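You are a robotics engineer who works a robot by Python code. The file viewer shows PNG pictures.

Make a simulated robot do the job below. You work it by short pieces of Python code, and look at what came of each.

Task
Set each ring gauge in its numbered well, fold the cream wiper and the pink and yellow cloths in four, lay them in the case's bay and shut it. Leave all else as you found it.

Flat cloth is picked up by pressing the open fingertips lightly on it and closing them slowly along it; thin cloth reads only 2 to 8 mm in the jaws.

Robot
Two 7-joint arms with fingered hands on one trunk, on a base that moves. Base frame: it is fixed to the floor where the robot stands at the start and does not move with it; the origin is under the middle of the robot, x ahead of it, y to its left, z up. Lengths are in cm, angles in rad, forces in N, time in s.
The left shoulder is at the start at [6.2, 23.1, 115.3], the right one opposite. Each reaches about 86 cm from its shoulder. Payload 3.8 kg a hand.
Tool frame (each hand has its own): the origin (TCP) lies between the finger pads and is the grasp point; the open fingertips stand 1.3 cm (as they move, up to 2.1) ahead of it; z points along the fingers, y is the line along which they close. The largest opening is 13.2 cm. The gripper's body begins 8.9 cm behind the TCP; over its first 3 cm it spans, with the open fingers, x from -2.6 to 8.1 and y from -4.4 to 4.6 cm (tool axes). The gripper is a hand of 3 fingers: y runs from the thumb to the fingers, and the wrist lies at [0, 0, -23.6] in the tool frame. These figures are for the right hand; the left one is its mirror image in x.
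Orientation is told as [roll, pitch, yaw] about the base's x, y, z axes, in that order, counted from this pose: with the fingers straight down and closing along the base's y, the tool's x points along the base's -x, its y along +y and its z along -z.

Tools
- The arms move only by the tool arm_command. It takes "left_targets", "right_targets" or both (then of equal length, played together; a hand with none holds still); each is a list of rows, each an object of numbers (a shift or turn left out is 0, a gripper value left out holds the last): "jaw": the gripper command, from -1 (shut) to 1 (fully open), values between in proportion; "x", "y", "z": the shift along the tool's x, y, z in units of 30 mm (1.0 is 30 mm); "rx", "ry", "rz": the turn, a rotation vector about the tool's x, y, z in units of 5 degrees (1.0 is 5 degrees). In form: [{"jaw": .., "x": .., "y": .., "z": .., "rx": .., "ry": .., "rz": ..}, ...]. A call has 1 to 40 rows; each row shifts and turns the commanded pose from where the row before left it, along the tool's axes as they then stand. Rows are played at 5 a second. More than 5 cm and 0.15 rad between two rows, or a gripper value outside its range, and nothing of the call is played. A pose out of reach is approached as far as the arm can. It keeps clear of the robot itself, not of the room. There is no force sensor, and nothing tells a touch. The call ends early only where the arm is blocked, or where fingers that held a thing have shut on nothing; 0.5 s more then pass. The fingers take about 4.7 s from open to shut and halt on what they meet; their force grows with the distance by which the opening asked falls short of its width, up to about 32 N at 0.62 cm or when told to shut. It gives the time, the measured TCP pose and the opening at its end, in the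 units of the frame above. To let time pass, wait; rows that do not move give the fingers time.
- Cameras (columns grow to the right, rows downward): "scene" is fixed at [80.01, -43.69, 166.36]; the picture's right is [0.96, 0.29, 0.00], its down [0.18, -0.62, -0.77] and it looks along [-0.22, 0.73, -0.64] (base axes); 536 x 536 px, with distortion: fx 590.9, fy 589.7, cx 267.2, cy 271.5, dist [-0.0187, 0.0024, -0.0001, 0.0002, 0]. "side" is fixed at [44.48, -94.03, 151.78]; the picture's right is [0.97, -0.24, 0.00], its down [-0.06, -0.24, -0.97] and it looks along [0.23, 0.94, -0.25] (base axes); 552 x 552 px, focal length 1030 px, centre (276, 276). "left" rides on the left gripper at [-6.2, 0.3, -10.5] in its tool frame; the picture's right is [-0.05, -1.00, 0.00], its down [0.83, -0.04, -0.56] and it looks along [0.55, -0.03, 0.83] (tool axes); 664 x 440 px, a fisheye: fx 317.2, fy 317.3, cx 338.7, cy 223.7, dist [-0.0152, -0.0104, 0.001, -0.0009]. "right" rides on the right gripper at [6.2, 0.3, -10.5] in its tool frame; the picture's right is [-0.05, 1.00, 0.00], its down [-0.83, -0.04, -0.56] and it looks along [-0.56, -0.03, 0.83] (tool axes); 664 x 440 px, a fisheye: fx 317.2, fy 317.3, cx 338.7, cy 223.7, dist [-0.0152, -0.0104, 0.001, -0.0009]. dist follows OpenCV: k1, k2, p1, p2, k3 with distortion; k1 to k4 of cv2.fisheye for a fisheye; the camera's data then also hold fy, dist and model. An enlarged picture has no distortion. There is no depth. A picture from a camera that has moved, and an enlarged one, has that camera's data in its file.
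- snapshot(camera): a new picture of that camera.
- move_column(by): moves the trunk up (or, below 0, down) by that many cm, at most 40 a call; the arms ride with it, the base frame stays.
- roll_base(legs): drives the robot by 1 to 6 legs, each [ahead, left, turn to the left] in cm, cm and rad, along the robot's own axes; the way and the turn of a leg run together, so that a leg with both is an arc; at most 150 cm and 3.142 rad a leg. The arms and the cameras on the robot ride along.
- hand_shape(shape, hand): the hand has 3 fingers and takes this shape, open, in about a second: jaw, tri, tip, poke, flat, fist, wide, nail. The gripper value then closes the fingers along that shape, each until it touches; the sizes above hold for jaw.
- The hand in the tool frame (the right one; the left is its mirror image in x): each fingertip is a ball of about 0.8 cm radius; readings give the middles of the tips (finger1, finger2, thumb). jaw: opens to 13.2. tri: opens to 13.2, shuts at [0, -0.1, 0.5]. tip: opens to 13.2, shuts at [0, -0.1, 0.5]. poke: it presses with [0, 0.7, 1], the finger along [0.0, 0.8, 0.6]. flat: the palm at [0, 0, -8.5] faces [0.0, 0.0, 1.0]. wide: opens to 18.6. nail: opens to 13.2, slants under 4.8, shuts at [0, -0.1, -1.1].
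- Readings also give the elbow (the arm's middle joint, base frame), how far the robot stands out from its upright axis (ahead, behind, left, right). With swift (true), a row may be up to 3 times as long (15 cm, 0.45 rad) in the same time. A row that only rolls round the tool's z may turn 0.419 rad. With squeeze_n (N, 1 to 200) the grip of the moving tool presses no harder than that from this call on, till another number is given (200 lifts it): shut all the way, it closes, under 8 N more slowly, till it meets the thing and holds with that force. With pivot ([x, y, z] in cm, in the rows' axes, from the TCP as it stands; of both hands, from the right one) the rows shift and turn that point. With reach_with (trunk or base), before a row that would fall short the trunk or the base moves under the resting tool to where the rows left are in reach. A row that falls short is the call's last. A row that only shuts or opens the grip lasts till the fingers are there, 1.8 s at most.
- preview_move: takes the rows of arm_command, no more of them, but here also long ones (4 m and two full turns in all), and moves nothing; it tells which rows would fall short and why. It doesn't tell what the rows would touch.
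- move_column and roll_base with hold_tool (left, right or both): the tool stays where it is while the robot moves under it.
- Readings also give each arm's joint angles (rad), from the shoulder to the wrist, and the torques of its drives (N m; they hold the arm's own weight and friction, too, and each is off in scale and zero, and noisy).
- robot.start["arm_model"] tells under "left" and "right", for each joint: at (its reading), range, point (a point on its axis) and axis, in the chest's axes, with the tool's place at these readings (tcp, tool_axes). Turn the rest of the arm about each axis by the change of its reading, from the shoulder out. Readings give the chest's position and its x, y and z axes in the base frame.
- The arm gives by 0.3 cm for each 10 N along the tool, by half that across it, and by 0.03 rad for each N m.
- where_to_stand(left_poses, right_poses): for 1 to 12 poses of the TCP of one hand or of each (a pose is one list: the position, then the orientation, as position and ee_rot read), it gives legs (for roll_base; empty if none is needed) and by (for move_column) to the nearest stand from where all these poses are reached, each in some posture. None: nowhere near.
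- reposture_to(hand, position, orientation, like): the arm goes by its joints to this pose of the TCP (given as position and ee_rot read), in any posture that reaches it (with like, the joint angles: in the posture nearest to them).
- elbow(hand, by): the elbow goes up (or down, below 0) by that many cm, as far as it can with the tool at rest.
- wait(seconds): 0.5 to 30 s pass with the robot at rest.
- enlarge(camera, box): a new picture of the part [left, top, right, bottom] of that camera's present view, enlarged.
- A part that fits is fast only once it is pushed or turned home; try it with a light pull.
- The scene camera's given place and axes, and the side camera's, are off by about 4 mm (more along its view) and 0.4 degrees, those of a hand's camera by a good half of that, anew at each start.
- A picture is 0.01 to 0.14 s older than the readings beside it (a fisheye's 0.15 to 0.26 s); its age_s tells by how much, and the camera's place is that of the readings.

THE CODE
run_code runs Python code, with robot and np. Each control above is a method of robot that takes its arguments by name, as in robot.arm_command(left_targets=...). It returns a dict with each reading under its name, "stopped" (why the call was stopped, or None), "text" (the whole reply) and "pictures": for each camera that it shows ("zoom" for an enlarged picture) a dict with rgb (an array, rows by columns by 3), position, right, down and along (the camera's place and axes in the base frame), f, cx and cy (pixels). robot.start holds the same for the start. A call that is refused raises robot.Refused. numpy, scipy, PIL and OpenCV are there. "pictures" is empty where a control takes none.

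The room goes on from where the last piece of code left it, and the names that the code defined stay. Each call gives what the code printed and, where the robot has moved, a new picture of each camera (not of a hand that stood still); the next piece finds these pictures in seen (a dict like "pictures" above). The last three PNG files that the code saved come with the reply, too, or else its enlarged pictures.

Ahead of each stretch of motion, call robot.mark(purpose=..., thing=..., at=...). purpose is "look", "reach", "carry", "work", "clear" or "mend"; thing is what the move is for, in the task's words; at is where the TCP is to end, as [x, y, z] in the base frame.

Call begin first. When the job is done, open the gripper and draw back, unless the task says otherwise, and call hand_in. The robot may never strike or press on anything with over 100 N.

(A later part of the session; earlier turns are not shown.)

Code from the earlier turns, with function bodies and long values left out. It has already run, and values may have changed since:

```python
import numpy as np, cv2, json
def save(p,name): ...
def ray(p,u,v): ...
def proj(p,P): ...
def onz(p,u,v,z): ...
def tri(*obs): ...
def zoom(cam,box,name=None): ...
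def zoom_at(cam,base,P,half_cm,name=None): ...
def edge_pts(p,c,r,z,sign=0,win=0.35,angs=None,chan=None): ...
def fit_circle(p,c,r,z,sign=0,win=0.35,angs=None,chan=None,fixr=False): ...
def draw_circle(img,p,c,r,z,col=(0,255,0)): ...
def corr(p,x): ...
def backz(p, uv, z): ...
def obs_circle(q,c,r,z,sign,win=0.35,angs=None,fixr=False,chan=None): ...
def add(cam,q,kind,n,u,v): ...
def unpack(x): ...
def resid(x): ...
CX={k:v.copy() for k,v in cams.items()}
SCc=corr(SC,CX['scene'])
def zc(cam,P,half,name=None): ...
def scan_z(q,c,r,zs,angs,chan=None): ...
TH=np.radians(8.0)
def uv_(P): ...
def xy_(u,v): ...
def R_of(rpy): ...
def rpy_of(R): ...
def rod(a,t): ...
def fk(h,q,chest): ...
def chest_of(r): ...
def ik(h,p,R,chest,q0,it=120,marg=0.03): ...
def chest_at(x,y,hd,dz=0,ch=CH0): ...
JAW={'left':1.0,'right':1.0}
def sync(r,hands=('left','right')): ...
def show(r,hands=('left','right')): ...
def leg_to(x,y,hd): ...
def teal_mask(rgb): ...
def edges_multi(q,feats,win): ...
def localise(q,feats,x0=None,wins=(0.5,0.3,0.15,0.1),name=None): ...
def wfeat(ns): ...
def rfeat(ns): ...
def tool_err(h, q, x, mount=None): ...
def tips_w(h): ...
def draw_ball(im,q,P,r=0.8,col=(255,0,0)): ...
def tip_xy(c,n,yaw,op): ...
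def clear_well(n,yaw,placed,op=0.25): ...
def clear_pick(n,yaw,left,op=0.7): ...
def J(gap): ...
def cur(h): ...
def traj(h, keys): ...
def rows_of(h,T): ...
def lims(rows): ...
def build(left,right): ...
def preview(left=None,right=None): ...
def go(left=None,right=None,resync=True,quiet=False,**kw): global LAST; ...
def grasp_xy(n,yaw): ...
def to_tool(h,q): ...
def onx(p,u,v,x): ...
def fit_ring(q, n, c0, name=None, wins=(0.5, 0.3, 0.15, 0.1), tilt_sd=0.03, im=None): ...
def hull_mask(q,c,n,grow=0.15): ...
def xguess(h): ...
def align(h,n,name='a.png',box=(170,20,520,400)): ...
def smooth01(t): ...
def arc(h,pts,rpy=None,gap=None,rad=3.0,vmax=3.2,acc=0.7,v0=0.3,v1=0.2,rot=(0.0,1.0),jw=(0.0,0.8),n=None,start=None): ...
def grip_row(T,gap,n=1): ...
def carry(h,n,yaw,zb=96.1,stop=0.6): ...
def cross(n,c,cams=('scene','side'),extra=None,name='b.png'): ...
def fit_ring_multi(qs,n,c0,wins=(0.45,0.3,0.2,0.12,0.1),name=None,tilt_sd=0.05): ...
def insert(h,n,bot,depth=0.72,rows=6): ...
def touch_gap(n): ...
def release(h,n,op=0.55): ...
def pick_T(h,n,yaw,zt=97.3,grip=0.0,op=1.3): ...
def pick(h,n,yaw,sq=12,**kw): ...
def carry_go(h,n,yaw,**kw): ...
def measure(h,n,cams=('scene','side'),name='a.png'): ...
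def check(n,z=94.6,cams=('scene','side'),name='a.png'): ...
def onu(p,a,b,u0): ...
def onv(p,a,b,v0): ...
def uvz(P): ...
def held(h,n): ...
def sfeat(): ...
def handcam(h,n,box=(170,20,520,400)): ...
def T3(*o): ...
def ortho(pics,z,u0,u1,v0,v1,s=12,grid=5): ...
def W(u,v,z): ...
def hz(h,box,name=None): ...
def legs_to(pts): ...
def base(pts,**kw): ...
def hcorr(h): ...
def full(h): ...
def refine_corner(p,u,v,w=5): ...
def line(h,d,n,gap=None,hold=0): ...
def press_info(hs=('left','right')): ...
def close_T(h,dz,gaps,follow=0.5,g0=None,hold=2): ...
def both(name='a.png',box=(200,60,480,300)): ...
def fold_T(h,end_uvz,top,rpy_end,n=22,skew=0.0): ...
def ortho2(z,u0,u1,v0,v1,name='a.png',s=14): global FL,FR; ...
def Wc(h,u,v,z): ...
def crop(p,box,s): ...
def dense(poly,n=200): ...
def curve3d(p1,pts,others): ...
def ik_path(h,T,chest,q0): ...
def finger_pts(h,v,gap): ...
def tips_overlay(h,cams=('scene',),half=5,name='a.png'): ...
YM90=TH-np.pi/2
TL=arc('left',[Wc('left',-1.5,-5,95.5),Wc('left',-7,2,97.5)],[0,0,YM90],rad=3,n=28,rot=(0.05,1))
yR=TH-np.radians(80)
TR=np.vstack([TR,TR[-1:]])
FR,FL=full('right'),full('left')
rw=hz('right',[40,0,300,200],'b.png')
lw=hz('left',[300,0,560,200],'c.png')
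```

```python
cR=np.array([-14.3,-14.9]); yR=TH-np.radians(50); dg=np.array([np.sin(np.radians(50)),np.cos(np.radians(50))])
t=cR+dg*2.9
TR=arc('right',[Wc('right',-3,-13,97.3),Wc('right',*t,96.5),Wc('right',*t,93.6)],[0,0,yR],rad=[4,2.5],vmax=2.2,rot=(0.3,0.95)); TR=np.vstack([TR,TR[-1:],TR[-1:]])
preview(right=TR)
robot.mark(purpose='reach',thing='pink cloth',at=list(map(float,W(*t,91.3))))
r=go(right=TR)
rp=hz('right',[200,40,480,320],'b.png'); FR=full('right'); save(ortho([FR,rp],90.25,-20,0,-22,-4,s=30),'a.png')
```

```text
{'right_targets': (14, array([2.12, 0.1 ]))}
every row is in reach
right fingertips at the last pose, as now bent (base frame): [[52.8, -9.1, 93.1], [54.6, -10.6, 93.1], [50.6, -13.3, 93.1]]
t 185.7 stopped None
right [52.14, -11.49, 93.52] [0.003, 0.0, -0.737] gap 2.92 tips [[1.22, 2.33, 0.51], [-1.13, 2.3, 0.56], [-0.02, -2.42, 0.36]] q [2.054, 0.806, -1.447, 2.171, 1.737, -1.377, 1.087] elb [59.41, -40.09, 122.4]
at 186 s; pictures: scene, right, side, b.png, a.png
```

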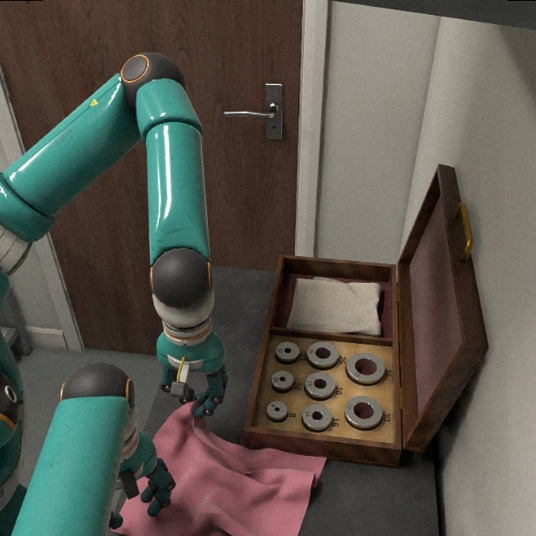

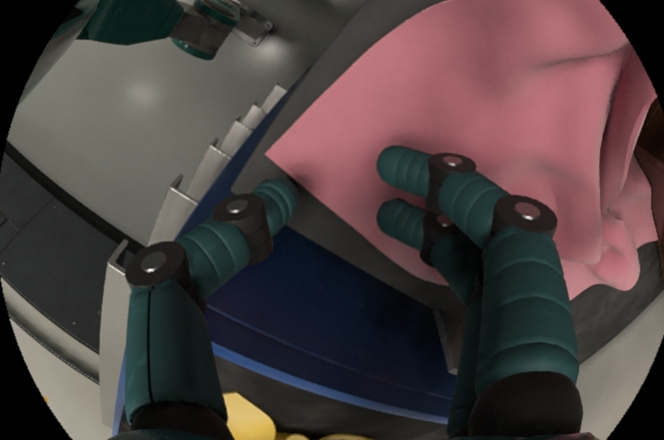

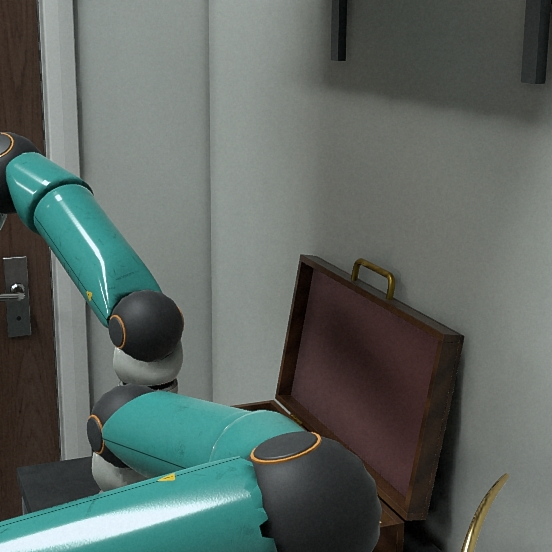

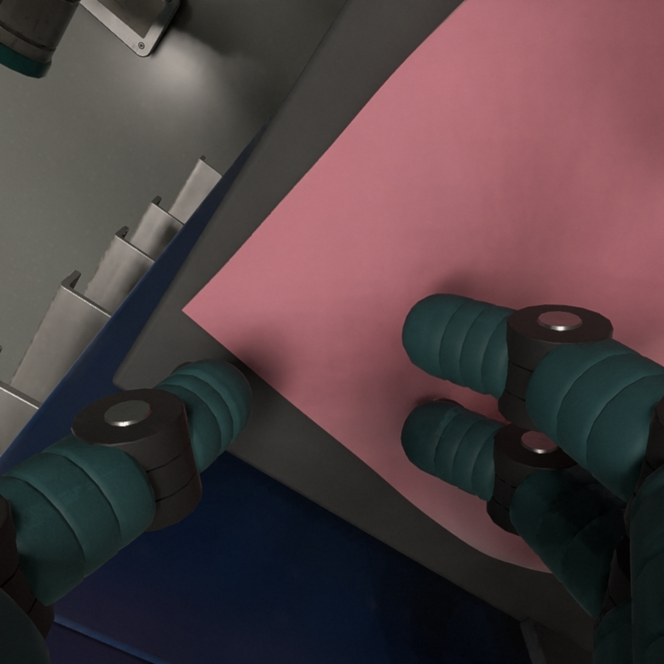

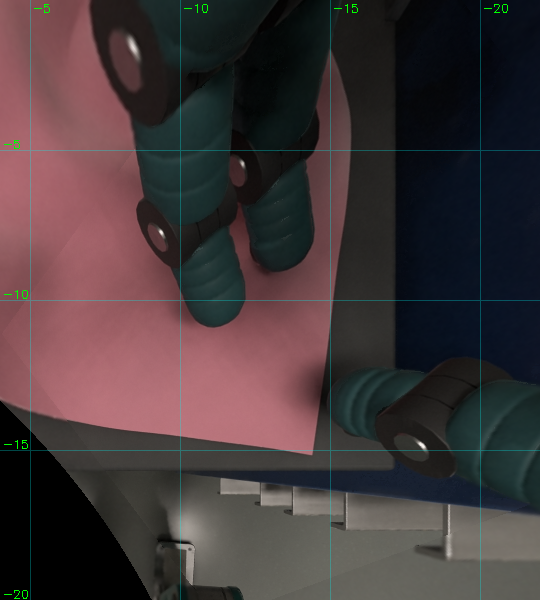

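```python
print(proj(SCc,W(-15.1,-14.4,90.25)))
lw=hz('left',[480,0,664,440],'a.png'); print(proj(lw,W(-15.1,-14.4,90.25)),lw['f'])
sq=corr(zoom('scene',[90,440,210,536],'b.png'),CX['scene'])
print(T3((rp,183,310),(rw,309,568)))
```

```text
[[113.11 528.53]]
[[476.51  39.76]] 154.8
(array([-15.1 , -15.2 ,  89.15]), [0.29, 0.29])
at 186 s; pictures: a.png, b.png
```

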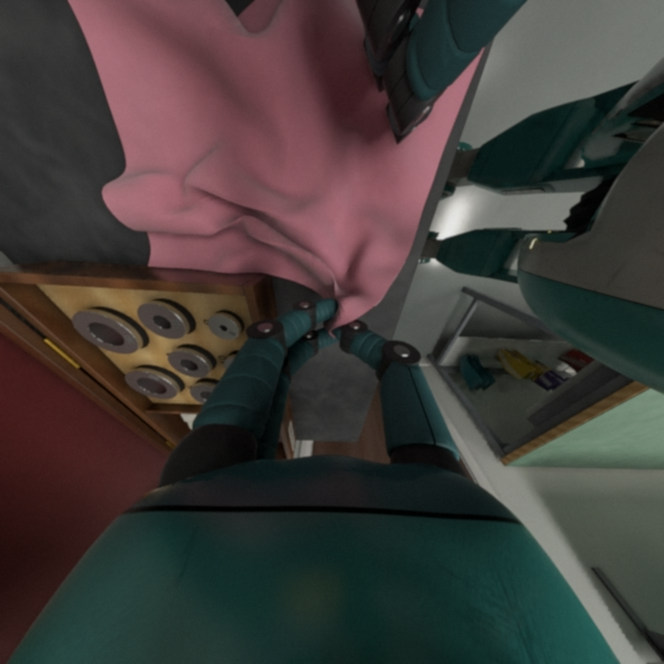

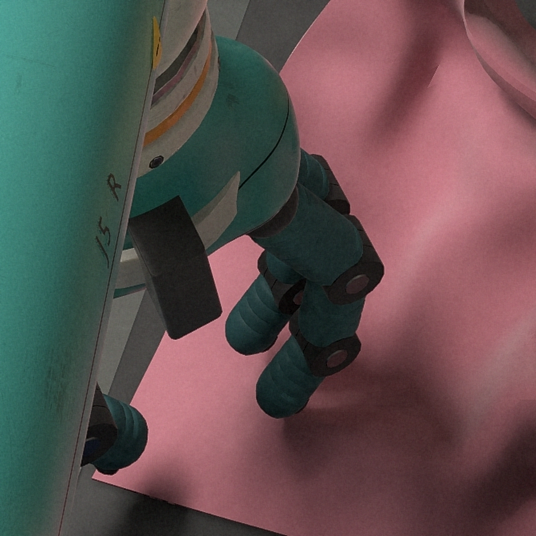

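```python
P,e=tri((rp,183,310),(sq,92,479)); print(uvz(P),e); cR=uv_(P)
t=cR+dg*3.15+np.array([0.0,-0.15])
rpR=[np.radians(3),0,yR]
T=arc('right',[Wc('right',*t,92.4),Wc('right',*t,91.1)],rpR,rad=0.8,vmax=1.0,v1=0.15,acc=0.4,rot=(0,0.7)); T=np.vstack([T,T[-1:]])
robot.mark(purpose='reach',thing='pink cloth',at=list(map(float,T[-1,:3])))
r=go(right=T,resync=False); press_info(['right'])
rp=hz('right',[200,40,480,320],'b.png')
```

```text
[-15.26 -14.56  90.01] [0.16, 0.16]
t 187.0 stopped None
right [51.34, -11.38, 91.6] [0.046, -0.001, -0.731] gap 3.03 tips [[1.22, 2.33, 0.51], [-1.13, 2.3, 0.56], [0.02, -2.27, 0.29]] q [2.023, 0.796, -1.473, 2.229, 1.637, -1.335, 1.154] elb [59.62, -40.0, 121.31]
  !! right off by [-0.01 -0.05  0.5 ] None
right measured-commanded [-0.01 -0.05  0.5 ] tips z [np.float64(91.2), np.float64(91.15), np.float64(91.21)] torques [8.26, 1.87, 2.29, -1.46, -0.26, 0.17, 0.07]
at 187 s; pictures: scene, right, side, b.png
```

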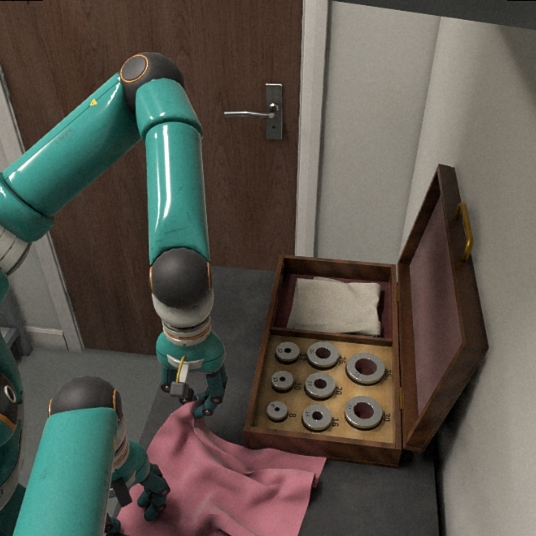

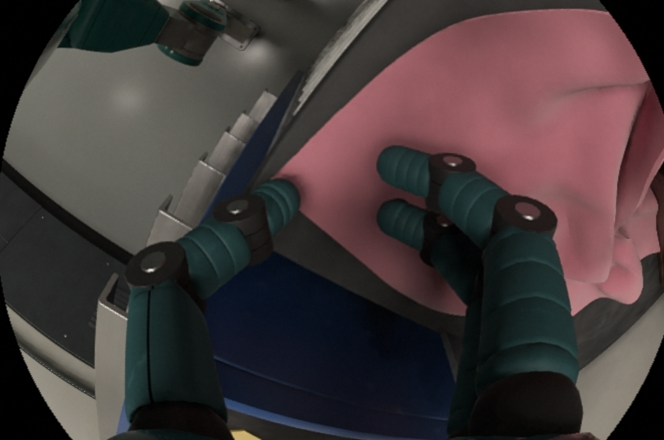

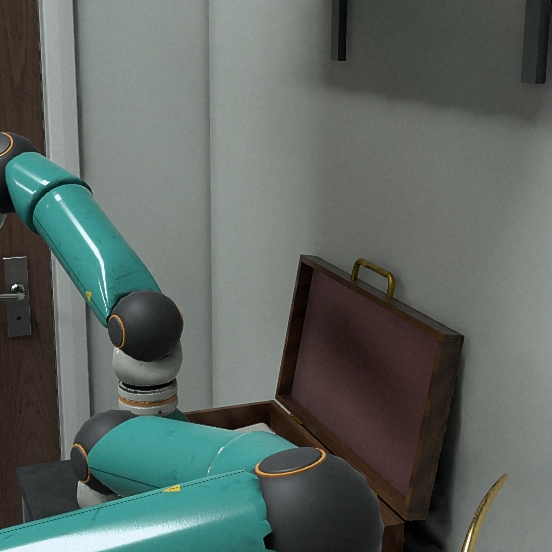

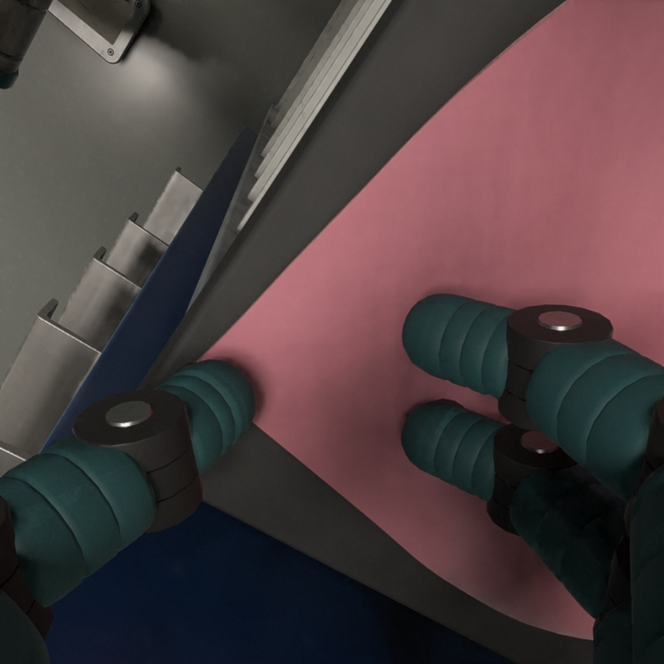

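```python
T=close_T('right',0.32,[2.6,2.2,1.8,1.4,0.9,0.45,0.0],follow=0.3); T[5:,2]-=0.1
robot.mark(purpose='reach',thing='pink cloth',at=list(map(float,T[-1,:3])))
r=go(right=T,resync=False,squeeze_n=25); press_info(['right'])
rp=hz('right',[200,40,480,320],'b.png'); sq=zoom('scene',[90,440,210,536],'a.png')
```

```text
t 189.5 stopped None
right [52.04, -10.59, 91.6] [0.056, -0.002, -0.731] gap 0.0 tips [[1.18, 0.39, 0.64], [-1.24, 0.2, 0.56], [-0.01, -0.55, 0.51]] q [2.023, 0.782, -1.471, 2.197, 1.632, -1.335, 1.14] elb [59.7, -39.59, 121.21]
  !! right off by [0.09 0.07 0.28] None
right measured-commanded [0.09 0.07 0.28] tips z [np.float64(90.98), np.float64(91.05), np.float64(91.06)] torques [9.18, 2.85, 2.99, -0.61, 0.35, -0.04, 0.08]
at 190 s; pictures: scene, right, side, b.png, a.png
```

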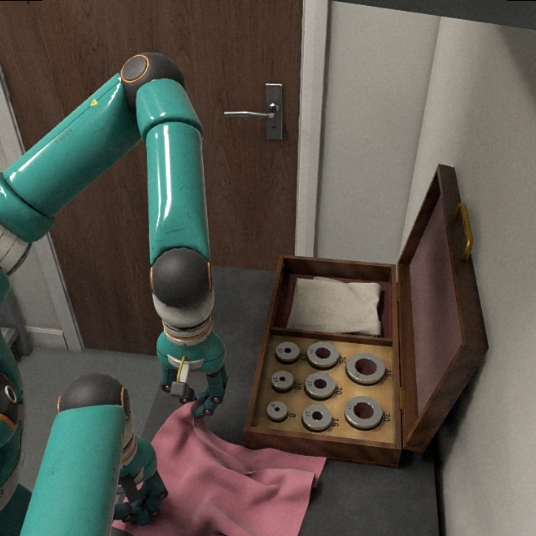

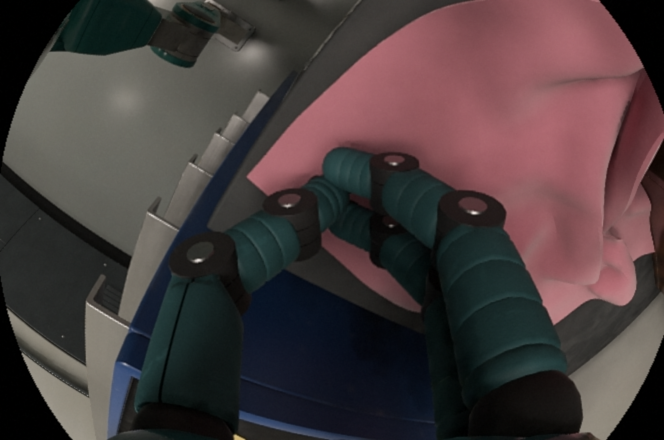

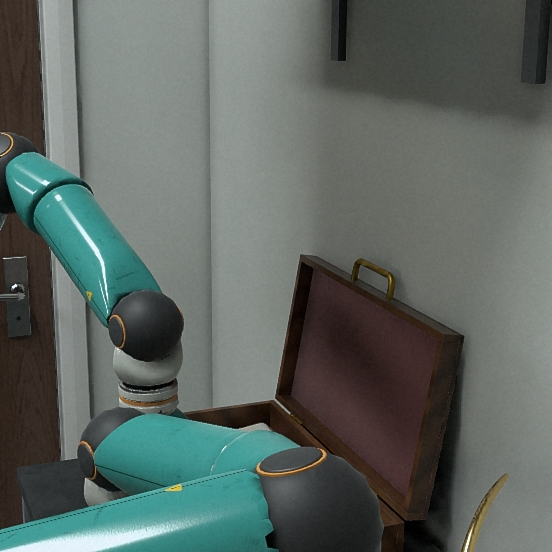

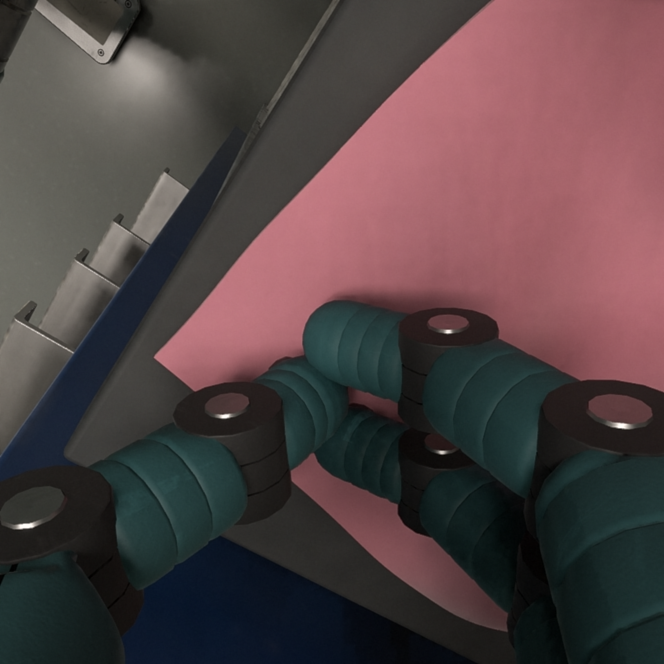

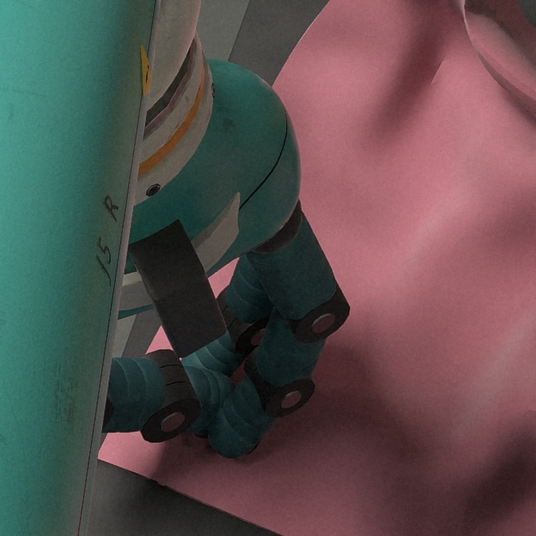

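```python
P,e=tri((rp,155,357),(corr(sq,CX['scene']),96,459)); print(uvz(P),e); cR=uv_(P)
sync(LAST,('right',))
t=cR+dg*3.55+np.array([0.0,-0.1]); rpR=[np.radians(2),0,yR]
c=cur('right'); tg=Wc('right',*t,91.57)
T=traj('right',[(3,np.r_[c[:2],92.5],None,0.9),(5,np.r_[tg[:2],92.6],rpR,3.7),(4,tg),(1,)])
robot.mark(purpose='mend',thing='pink cloth',at=list(map(float,tg)))
r=go(right=T,resync=False); press_info(['right'])
rp=hz('right',[200,40,480,320],'b.png')
```

```text
[-15.26 -13.94  90.04] [0.25, 0.25]
t 192.6 stopped None
right [51.46, -10.48, 91.6] [0.028, 0.0, -0.731] gap 3.74 tips [[1.2, 2.55, 0.41], [-1.24, 2.64, 0.55], [0.03, -2.74, 0.42]] q [2.037, 0.764, -1.48, 2.185, 1.663, -1.337, 1.138] elb [59.7, -38.9, 121.39]
right measured-commanded [-0.07 -0.11  0.03] tips z [np.float64(91.26), np.float64(91.12), np.float64(91.1)] torques [9.81, 2.37, 3.52, -1.77, -0.08, 0.07, 0.04]
at 193 s; pictures: scene, right, side, b.png
```

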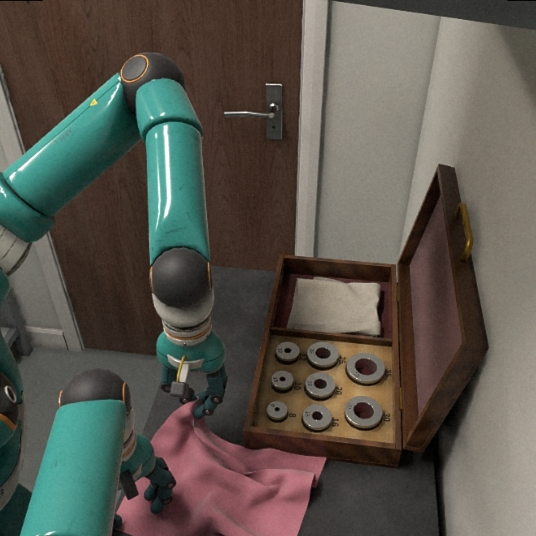

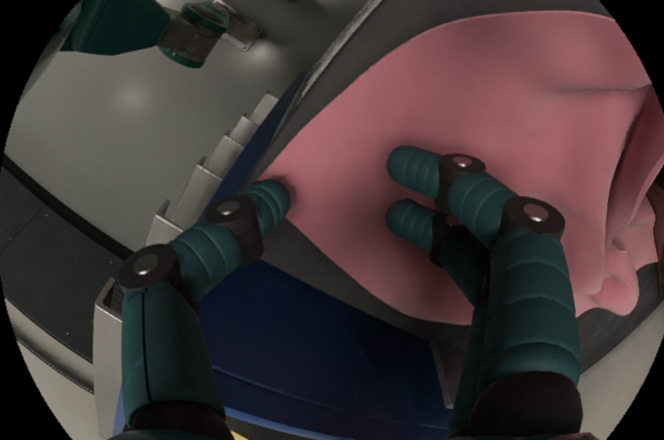

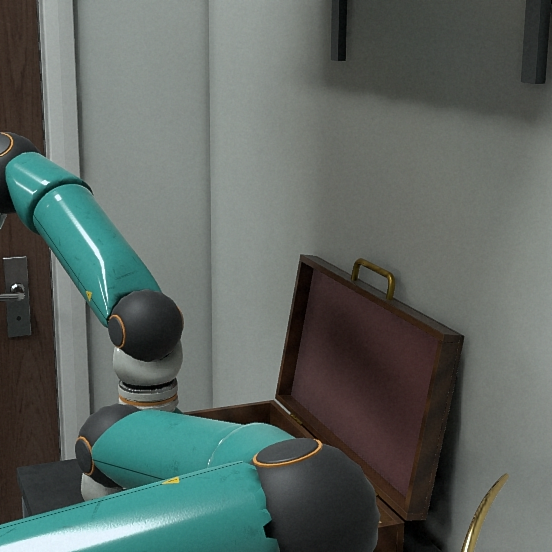

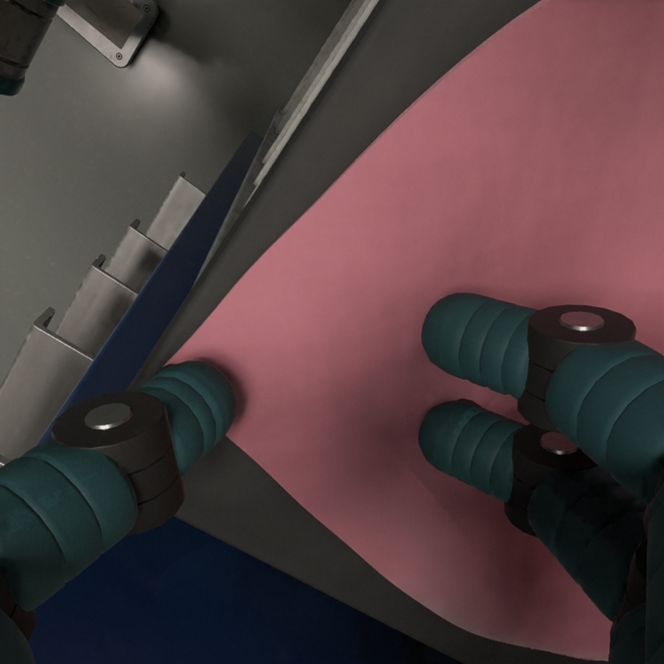

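```python
T=close_T('right',-0.03,[3.35,3.35,3.0,3.0,2.65,2.65,2.3,2.3],follow=0.0,hold=1)
r=go(right=T,resync=False); press_info(['right'])
rp=hz('right',[200,40,480,320],'b.png'); sq=zoom('scene',[90,440,210,536],'a.png')
```

```text
t 195.9 stopped None
right [51.52, -10.37, 91.64] [0.033, 0.0, -0.731] gap 2.37 tips [[1.21, 1.9, 0.46], [-1.18, 1.95, 0.56], [0.0, -2.09, 0.35]] q [2.037, 0.764, -1.478, 2.187, 1.66, -1.335, 1.141] elb [59.7, -38.9, 121.39]
right measured-commanded [-0.01 -0.    0.1 ] tips z [np.float64(91.24), np.float64(91.14), np.float64(91.22)] torques [9.22, 2.39, 2.86, -1.08, 0.38, -0.3, 0.01]
at 196 s; pictures: scene, right, side, b.png, a.png
```

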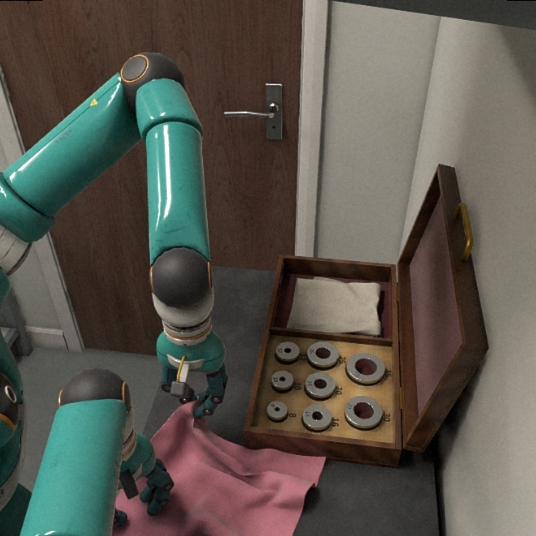

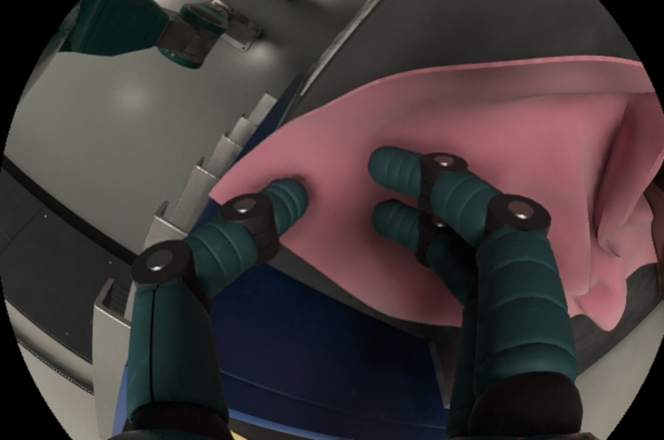

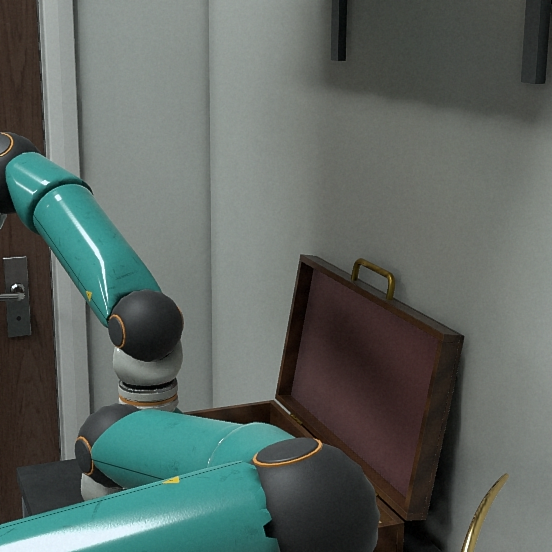

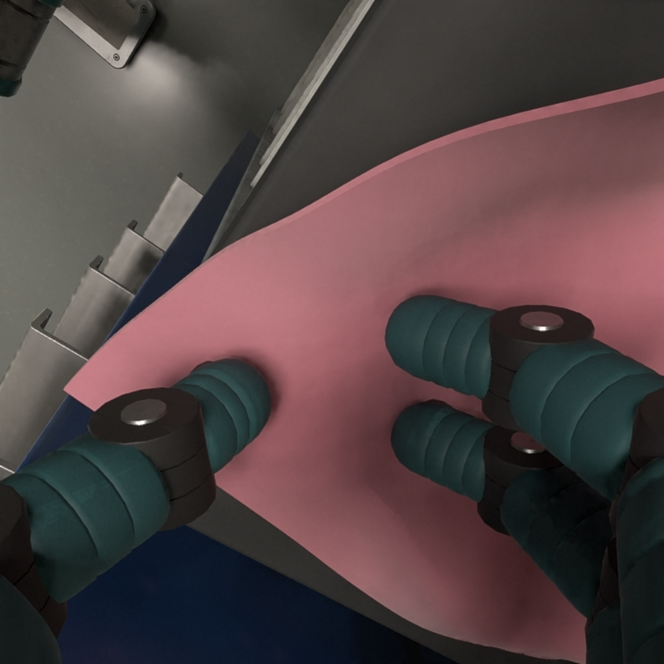

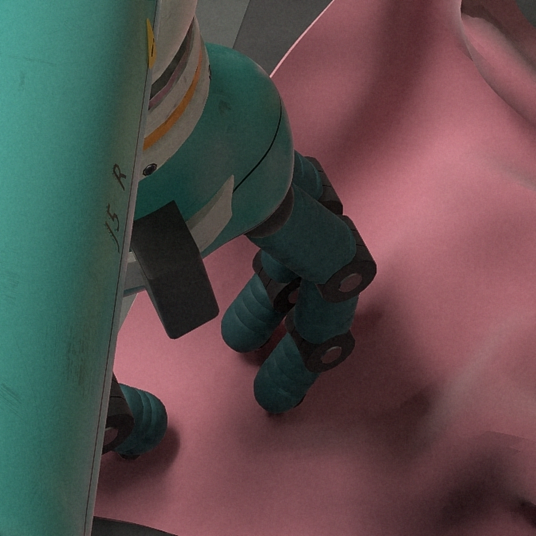

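```python
sync(LAST,('right',)); c=cur('right')
rpR=[0,np.radians(45),YM90]
TR=arc('right',[np.r_[c[:2],96],Wc('right',-10,-13.5,101)],rpR,gap=2.6,rad=2.5,n=18,rot=(0.2,1))
TL=arc('left',[Wc('left',-7.5,5,106),Wc('left',-8,10,112.5)],[0,0,YM90],rad=4,n=16)
TL=np.vstack([np.tile(np.r_[cur('left'),JAW['left']],(3,1)),TL,TL[-1:],TL[-1:],TL[-1:]])
preview(left=TL,right=TR)
robot.mark(purpose='mend',thing='pink cloth',at=list(map(float,TL[-1,:3])))
r=go(left=TL,right=TR)
sq=zc('scene',W(-7,3,100),17,'a.png'); rp=hz('right',[160,0,520,320],'b.png')
```

```text
{'left_targets': (22, array([1.94, 0.  ])), 'right_targets': (22, array([0.99, 0.11]))}
every row is in reach
left fingertips at the last pose, as now bent (base frame): [[53.2, 11.0, 111.5], [52.5, 13.3, 111.7], [52.3, 12.0, 111.8]]
right fingertips at the last pose, as now bent (base frame): [[55.9, -10.4, 101.1], [56.3, -12.0, 99.4], [52.1, -11.9, 100.4]]
t 200.4 stopped None
left [52.67, 12.1, 112.12] [0.0, 0.002, -1.433] gap 0.0 tips [[-1.23, 0.34, 0.6], [1.25, -0.03, 0.4], [0.0, -0.45, 0.29]] q [2.63, 1.438, -1.758, 2.054, -0.934, 1.604, -2.059] elb [33.31, 34.71, 133.08]
right [54.21, -11.79, 100.63] [-0.003, 0.786, -1.438] gap 2.55 tips [[1.27, 2.01, 0.51], [-1.25, 2.02, 0.5], [-0.09, -2.21, 0.42]] q [1.723, 1.374, -1.206, 2.349, 1.927, -0.737, 1.276] elb [51.78, -57.79, 118.99]
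  !! right off by [-0.08 -0.05 -0.37] None
at 201 s; pictures: scene, right, left, side, a.png, b.png
```

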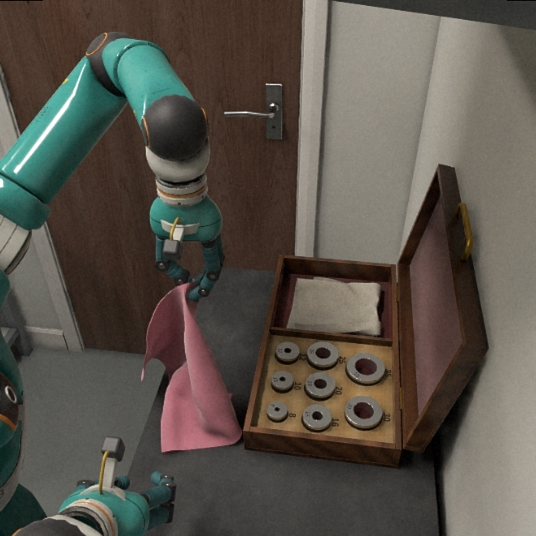

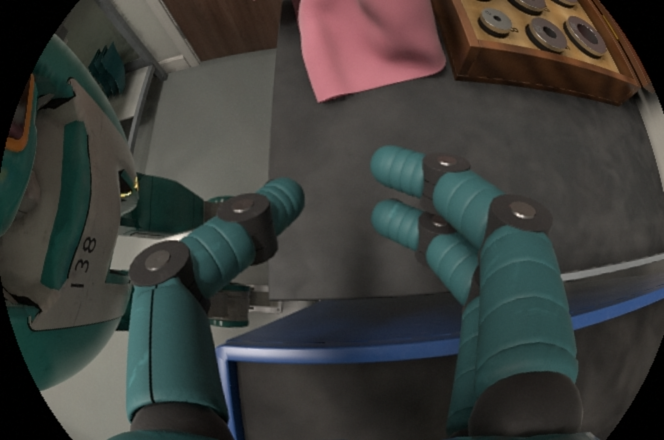

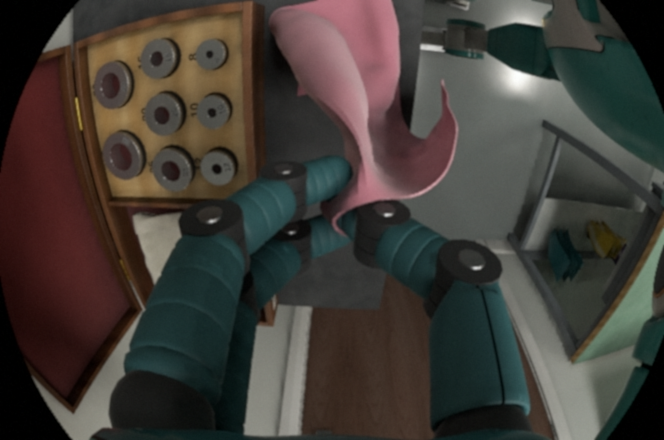

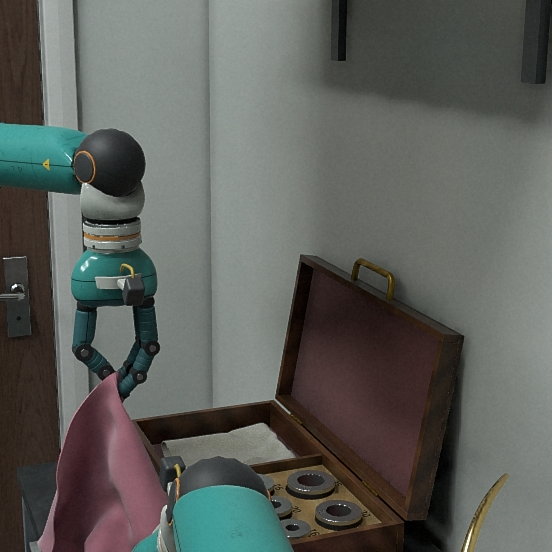

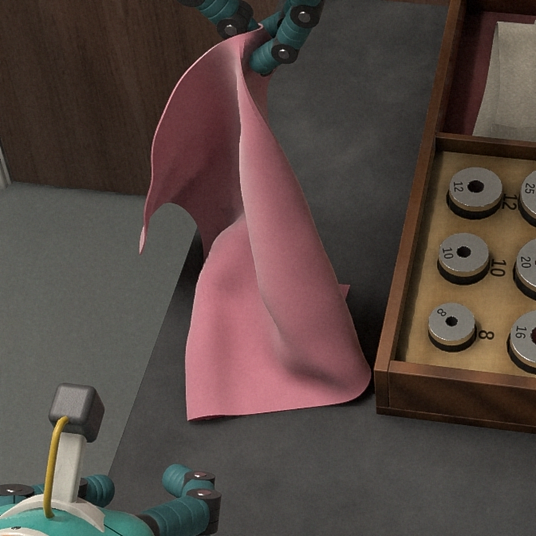

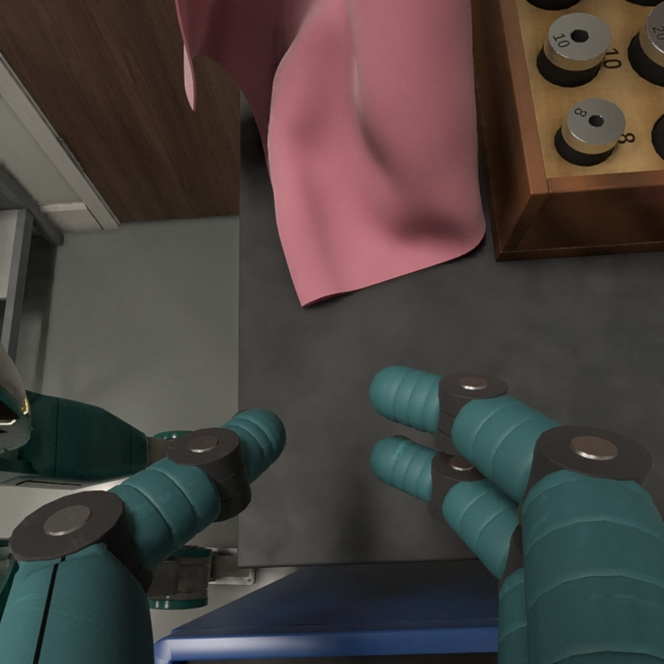

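```python
s2=zc('scene',W(-17,7,98),8); l2_=hz('left',[380,50,490,220]); r2=hz('right',[250,0,350,60])
save(np.hstack([cv2.resize(s2['rgb'],(664,664)),l2_['rgb'],r2['rgb']]),'a.png')
FL=full('left')
print(T3((sq,141,253),(rp,192,111),(FL,442,81)))
```

```text
(array([-17.08,   6.57,  95.11]), [0.21, 0.35, 0.23])
at 201 s; pictures: a.png
```

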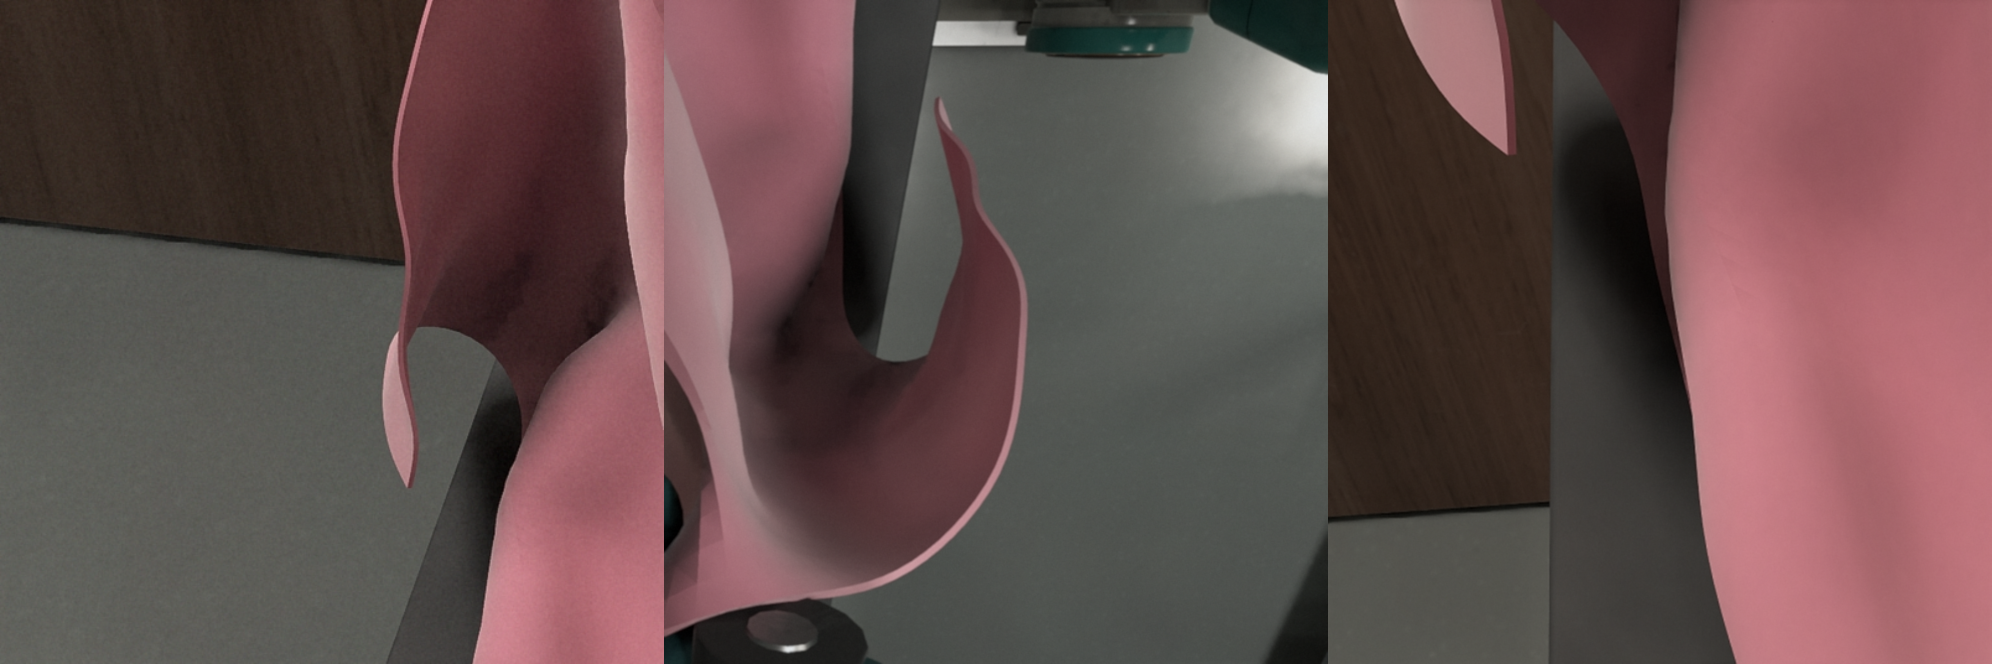

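```python
k=536/664
print('corner',T3((s2,409*k,487*k),(r2,1511-1328,154)),T3((s2,409*k,487*k),(l2_,938-664,98)))
def curve3d(p1,pts,others,zr=(112,89.8)):
    for (a,b) in pts:
        o,d=ray(p1,a,b); ts=np.linspace((zr[0]-o[2])/d[2],(zr[1]-o[2])/d[2],600)
        P=o+np.outer(ts,d); cost=np.zeros(len(P))
        for p2,poly in others:
            uv=proj(p2,P); D=dense(poly,400); cost+=np.min(np.linalg.norm(uv[:,None]-D[None],axis=2),1)**2*(np.linalg.norm(P-p2['position'],axis=1)/p2['f'])**2
        i=np.argmin(cost); print((round(a),round(b)),uvz(P[i]),round(np.sqrt(cost[i]),2))
le=[(938,98),(945,128),(968,155),(978,205),(1005,245),(1023,290),(1022,360),(1010,450),(960,525),(880,582)]; le=[(a-664,b) for a,b in le]
se=[(409,487),(415,440),(404,380),(403,345),(408,280),(396,170),(408,75),(430,0)]; se=[(a*k,b*k) for a,b in se]
curve3d(s2,se,[(l2_,le)],zr=(108,92))
print('bottom edge')
lb=[(938,98),(945,150),(962,235),(945,290),(928,355),(895,362),(855,345)]; lb=[(a-664,b) for a,b in lb]
sb=[(409,487),(392,450),(383,400),(388,355),(400,332),(430,327),(470,338)]; sb=[(a*k,b*k) for a,b in sb]
curve3d(s2,sb,[(l2_,lb)],zr=(99,90))
print('bottom by right cam'); curve3d(s2,sb[:4],[(r2,[(183,154),(130,115),(90,55),(68,0)])],zr=(99,90))
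```

```text
corner (array([-14.85,   4.95,  95.08]), [0.17, 0.17]) (array([-15.18,   4.97,  95.17]), [0.17, 0.17])
(330, 393) [-15.     4.95  95.18] 0.42
(335, 355) [-14.57   4.87  97.08] 0.32
(326, 307) [-14.8    5.42  98.52] 0.01
(325, 278) [-14.69   5.51  99.67] 0.01
(329, 226) [-14.27   5.52 101.94] 0.01
(320, 137) [-14.59   6.7  104.23] 0.01
(329, 61) [-13.94   6.82 107.23] 0.0
(347, 0) [-14.81  10.69 105.65] 0.0
bottom edge
(330, 393) [-14.99   4.95  95.18] 0.42
(316, 363) [-15.69   5.89  95.27] 0.0
(309, 323) [-17.33   9.34  92.72] 0.0
(313, 287) [-16.11   7.58  96.67] 0.0
(323, 268) [-16.3    8.88  95.98] 0.0
(347, 264) [-16.86  11.8   92.72] 0.01
(379, 273) [-15.91  11.95  92.28] 0.01
bottom by right cam
(330, 393) [-14.93   4.81  95.36] 0.0
(316, 363) [-15.63   5.79  95.41] 0.0
(309, 323) [-16.47   7.57  94.97] 0.32
(313, 287) [-17.62  10.73  92.76] 0.74
at 201 s; pictures: none, as the robot has not moved
```

```python
r=robot.wait(seconds=2.0); sync(r,())
s2=zc('scene',W(-17,7,98),8); l2_=hz('left',[380,50,490,220]); r2=hz('right',[250,0,350,60])
save(np.hstack([cv2.resize(s2['rgb'],(664,664)),l2_['rgb'],r2['rgb']]),'a.png')
```

```text
at 203 s; pictures: scene, side, a.png
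```

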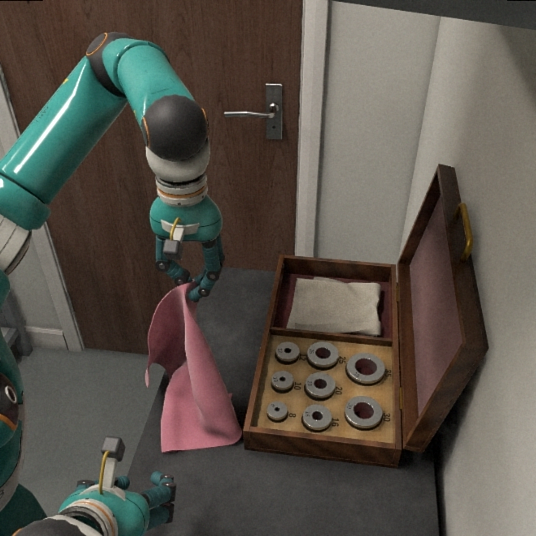

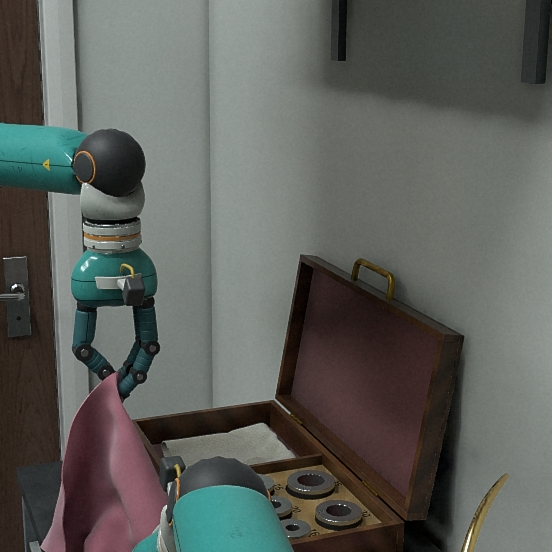

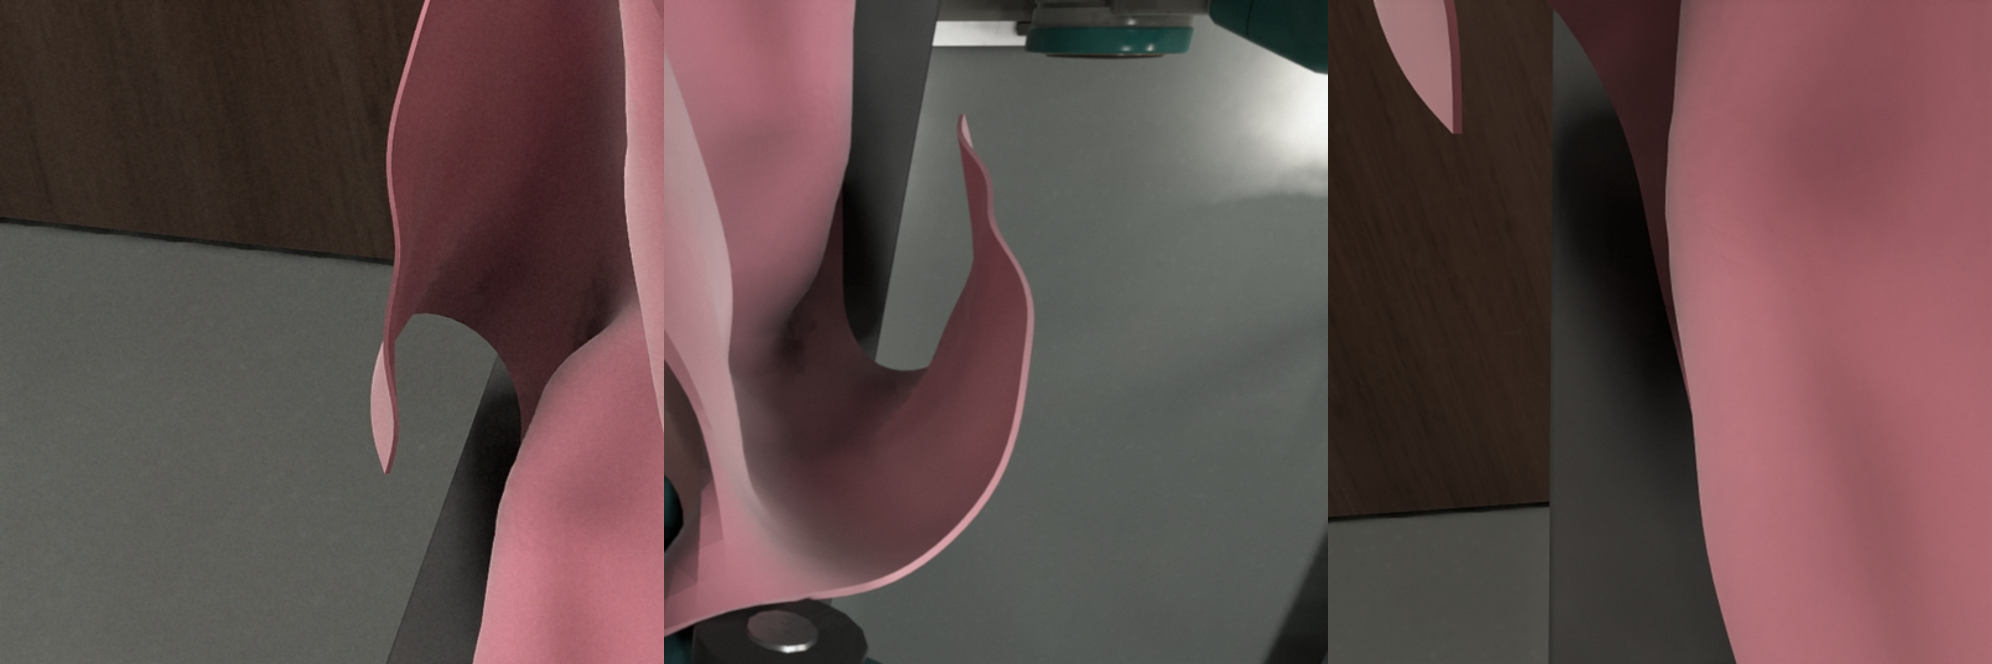

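```python
P,e=tri((s2,388*k,473*k),(r2,1457-1328,133)); P2,e2=tri((s2,388*k,473*k),(l2_,963-664,115)); print(uvz(P),e,uvz(P2),e2)
cR3=uvz((P+P2)/2); az=np.radians(15); hd=np.array([-np.sin(az),np.cos(az)])
rpR=[0,np.radians(60),YM90+az]
t=cR3[:2]+hd*1.3+np.array([0.25,0]); zt=cR3[2]+2.05
TR=arc('right',[Wc('right',*(t-hd*7),zt+0.6),Wc('right',*t,zt)],rpR,gap=3.0,rad=4,vmax=2.0,acc=0.5,v1=0.15,rot=(0,0.6)); TR=np.vstack([TR,TR[-1:],TR[-1:]])
preview(right=TR)
robot.mark(purpose='reach',thing='pink cloth',at=list(map(float,TR[-1,:3])))
r=go(right=TR)
s2=zc('scene',W(-15,5,98),8,'a.png'); r2=hz('right',[220,60,460,300],'b.png'); l2_=hz('left',[340,0,540,200],'c.png')
```

```text
[-15.51   5.33  95.06] [0.13, 0.13] [-15.83   5.3   95.19] [0.21, 0.21]
{'right_targets': (17, array([1.93, 0.06]))}
every row is in reach
right fingertips at the last pose, as now bent (base frame): [[47.2, 9.0, 97.9], [47.7, 7.9, 95.9], [43.6, 6.7, 96.9]]
t 207.3 stopped None
right [45.82, 7.31, 97.17] [-0.002, 1.046, -1.17] gap 2.89 tips [[1.23, 2.3, 0.51], [-1.24, 2.18, 0.52], [-0.02, -2.45, 0.38]] q [1.733, 0.733, -1.365, 2.11, 1.628, -0.447, 1.377] elb [60.29, -40.59, 111.91]
at 207 s; pictures: scene, right, side, a.png, b.png, c.png
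```

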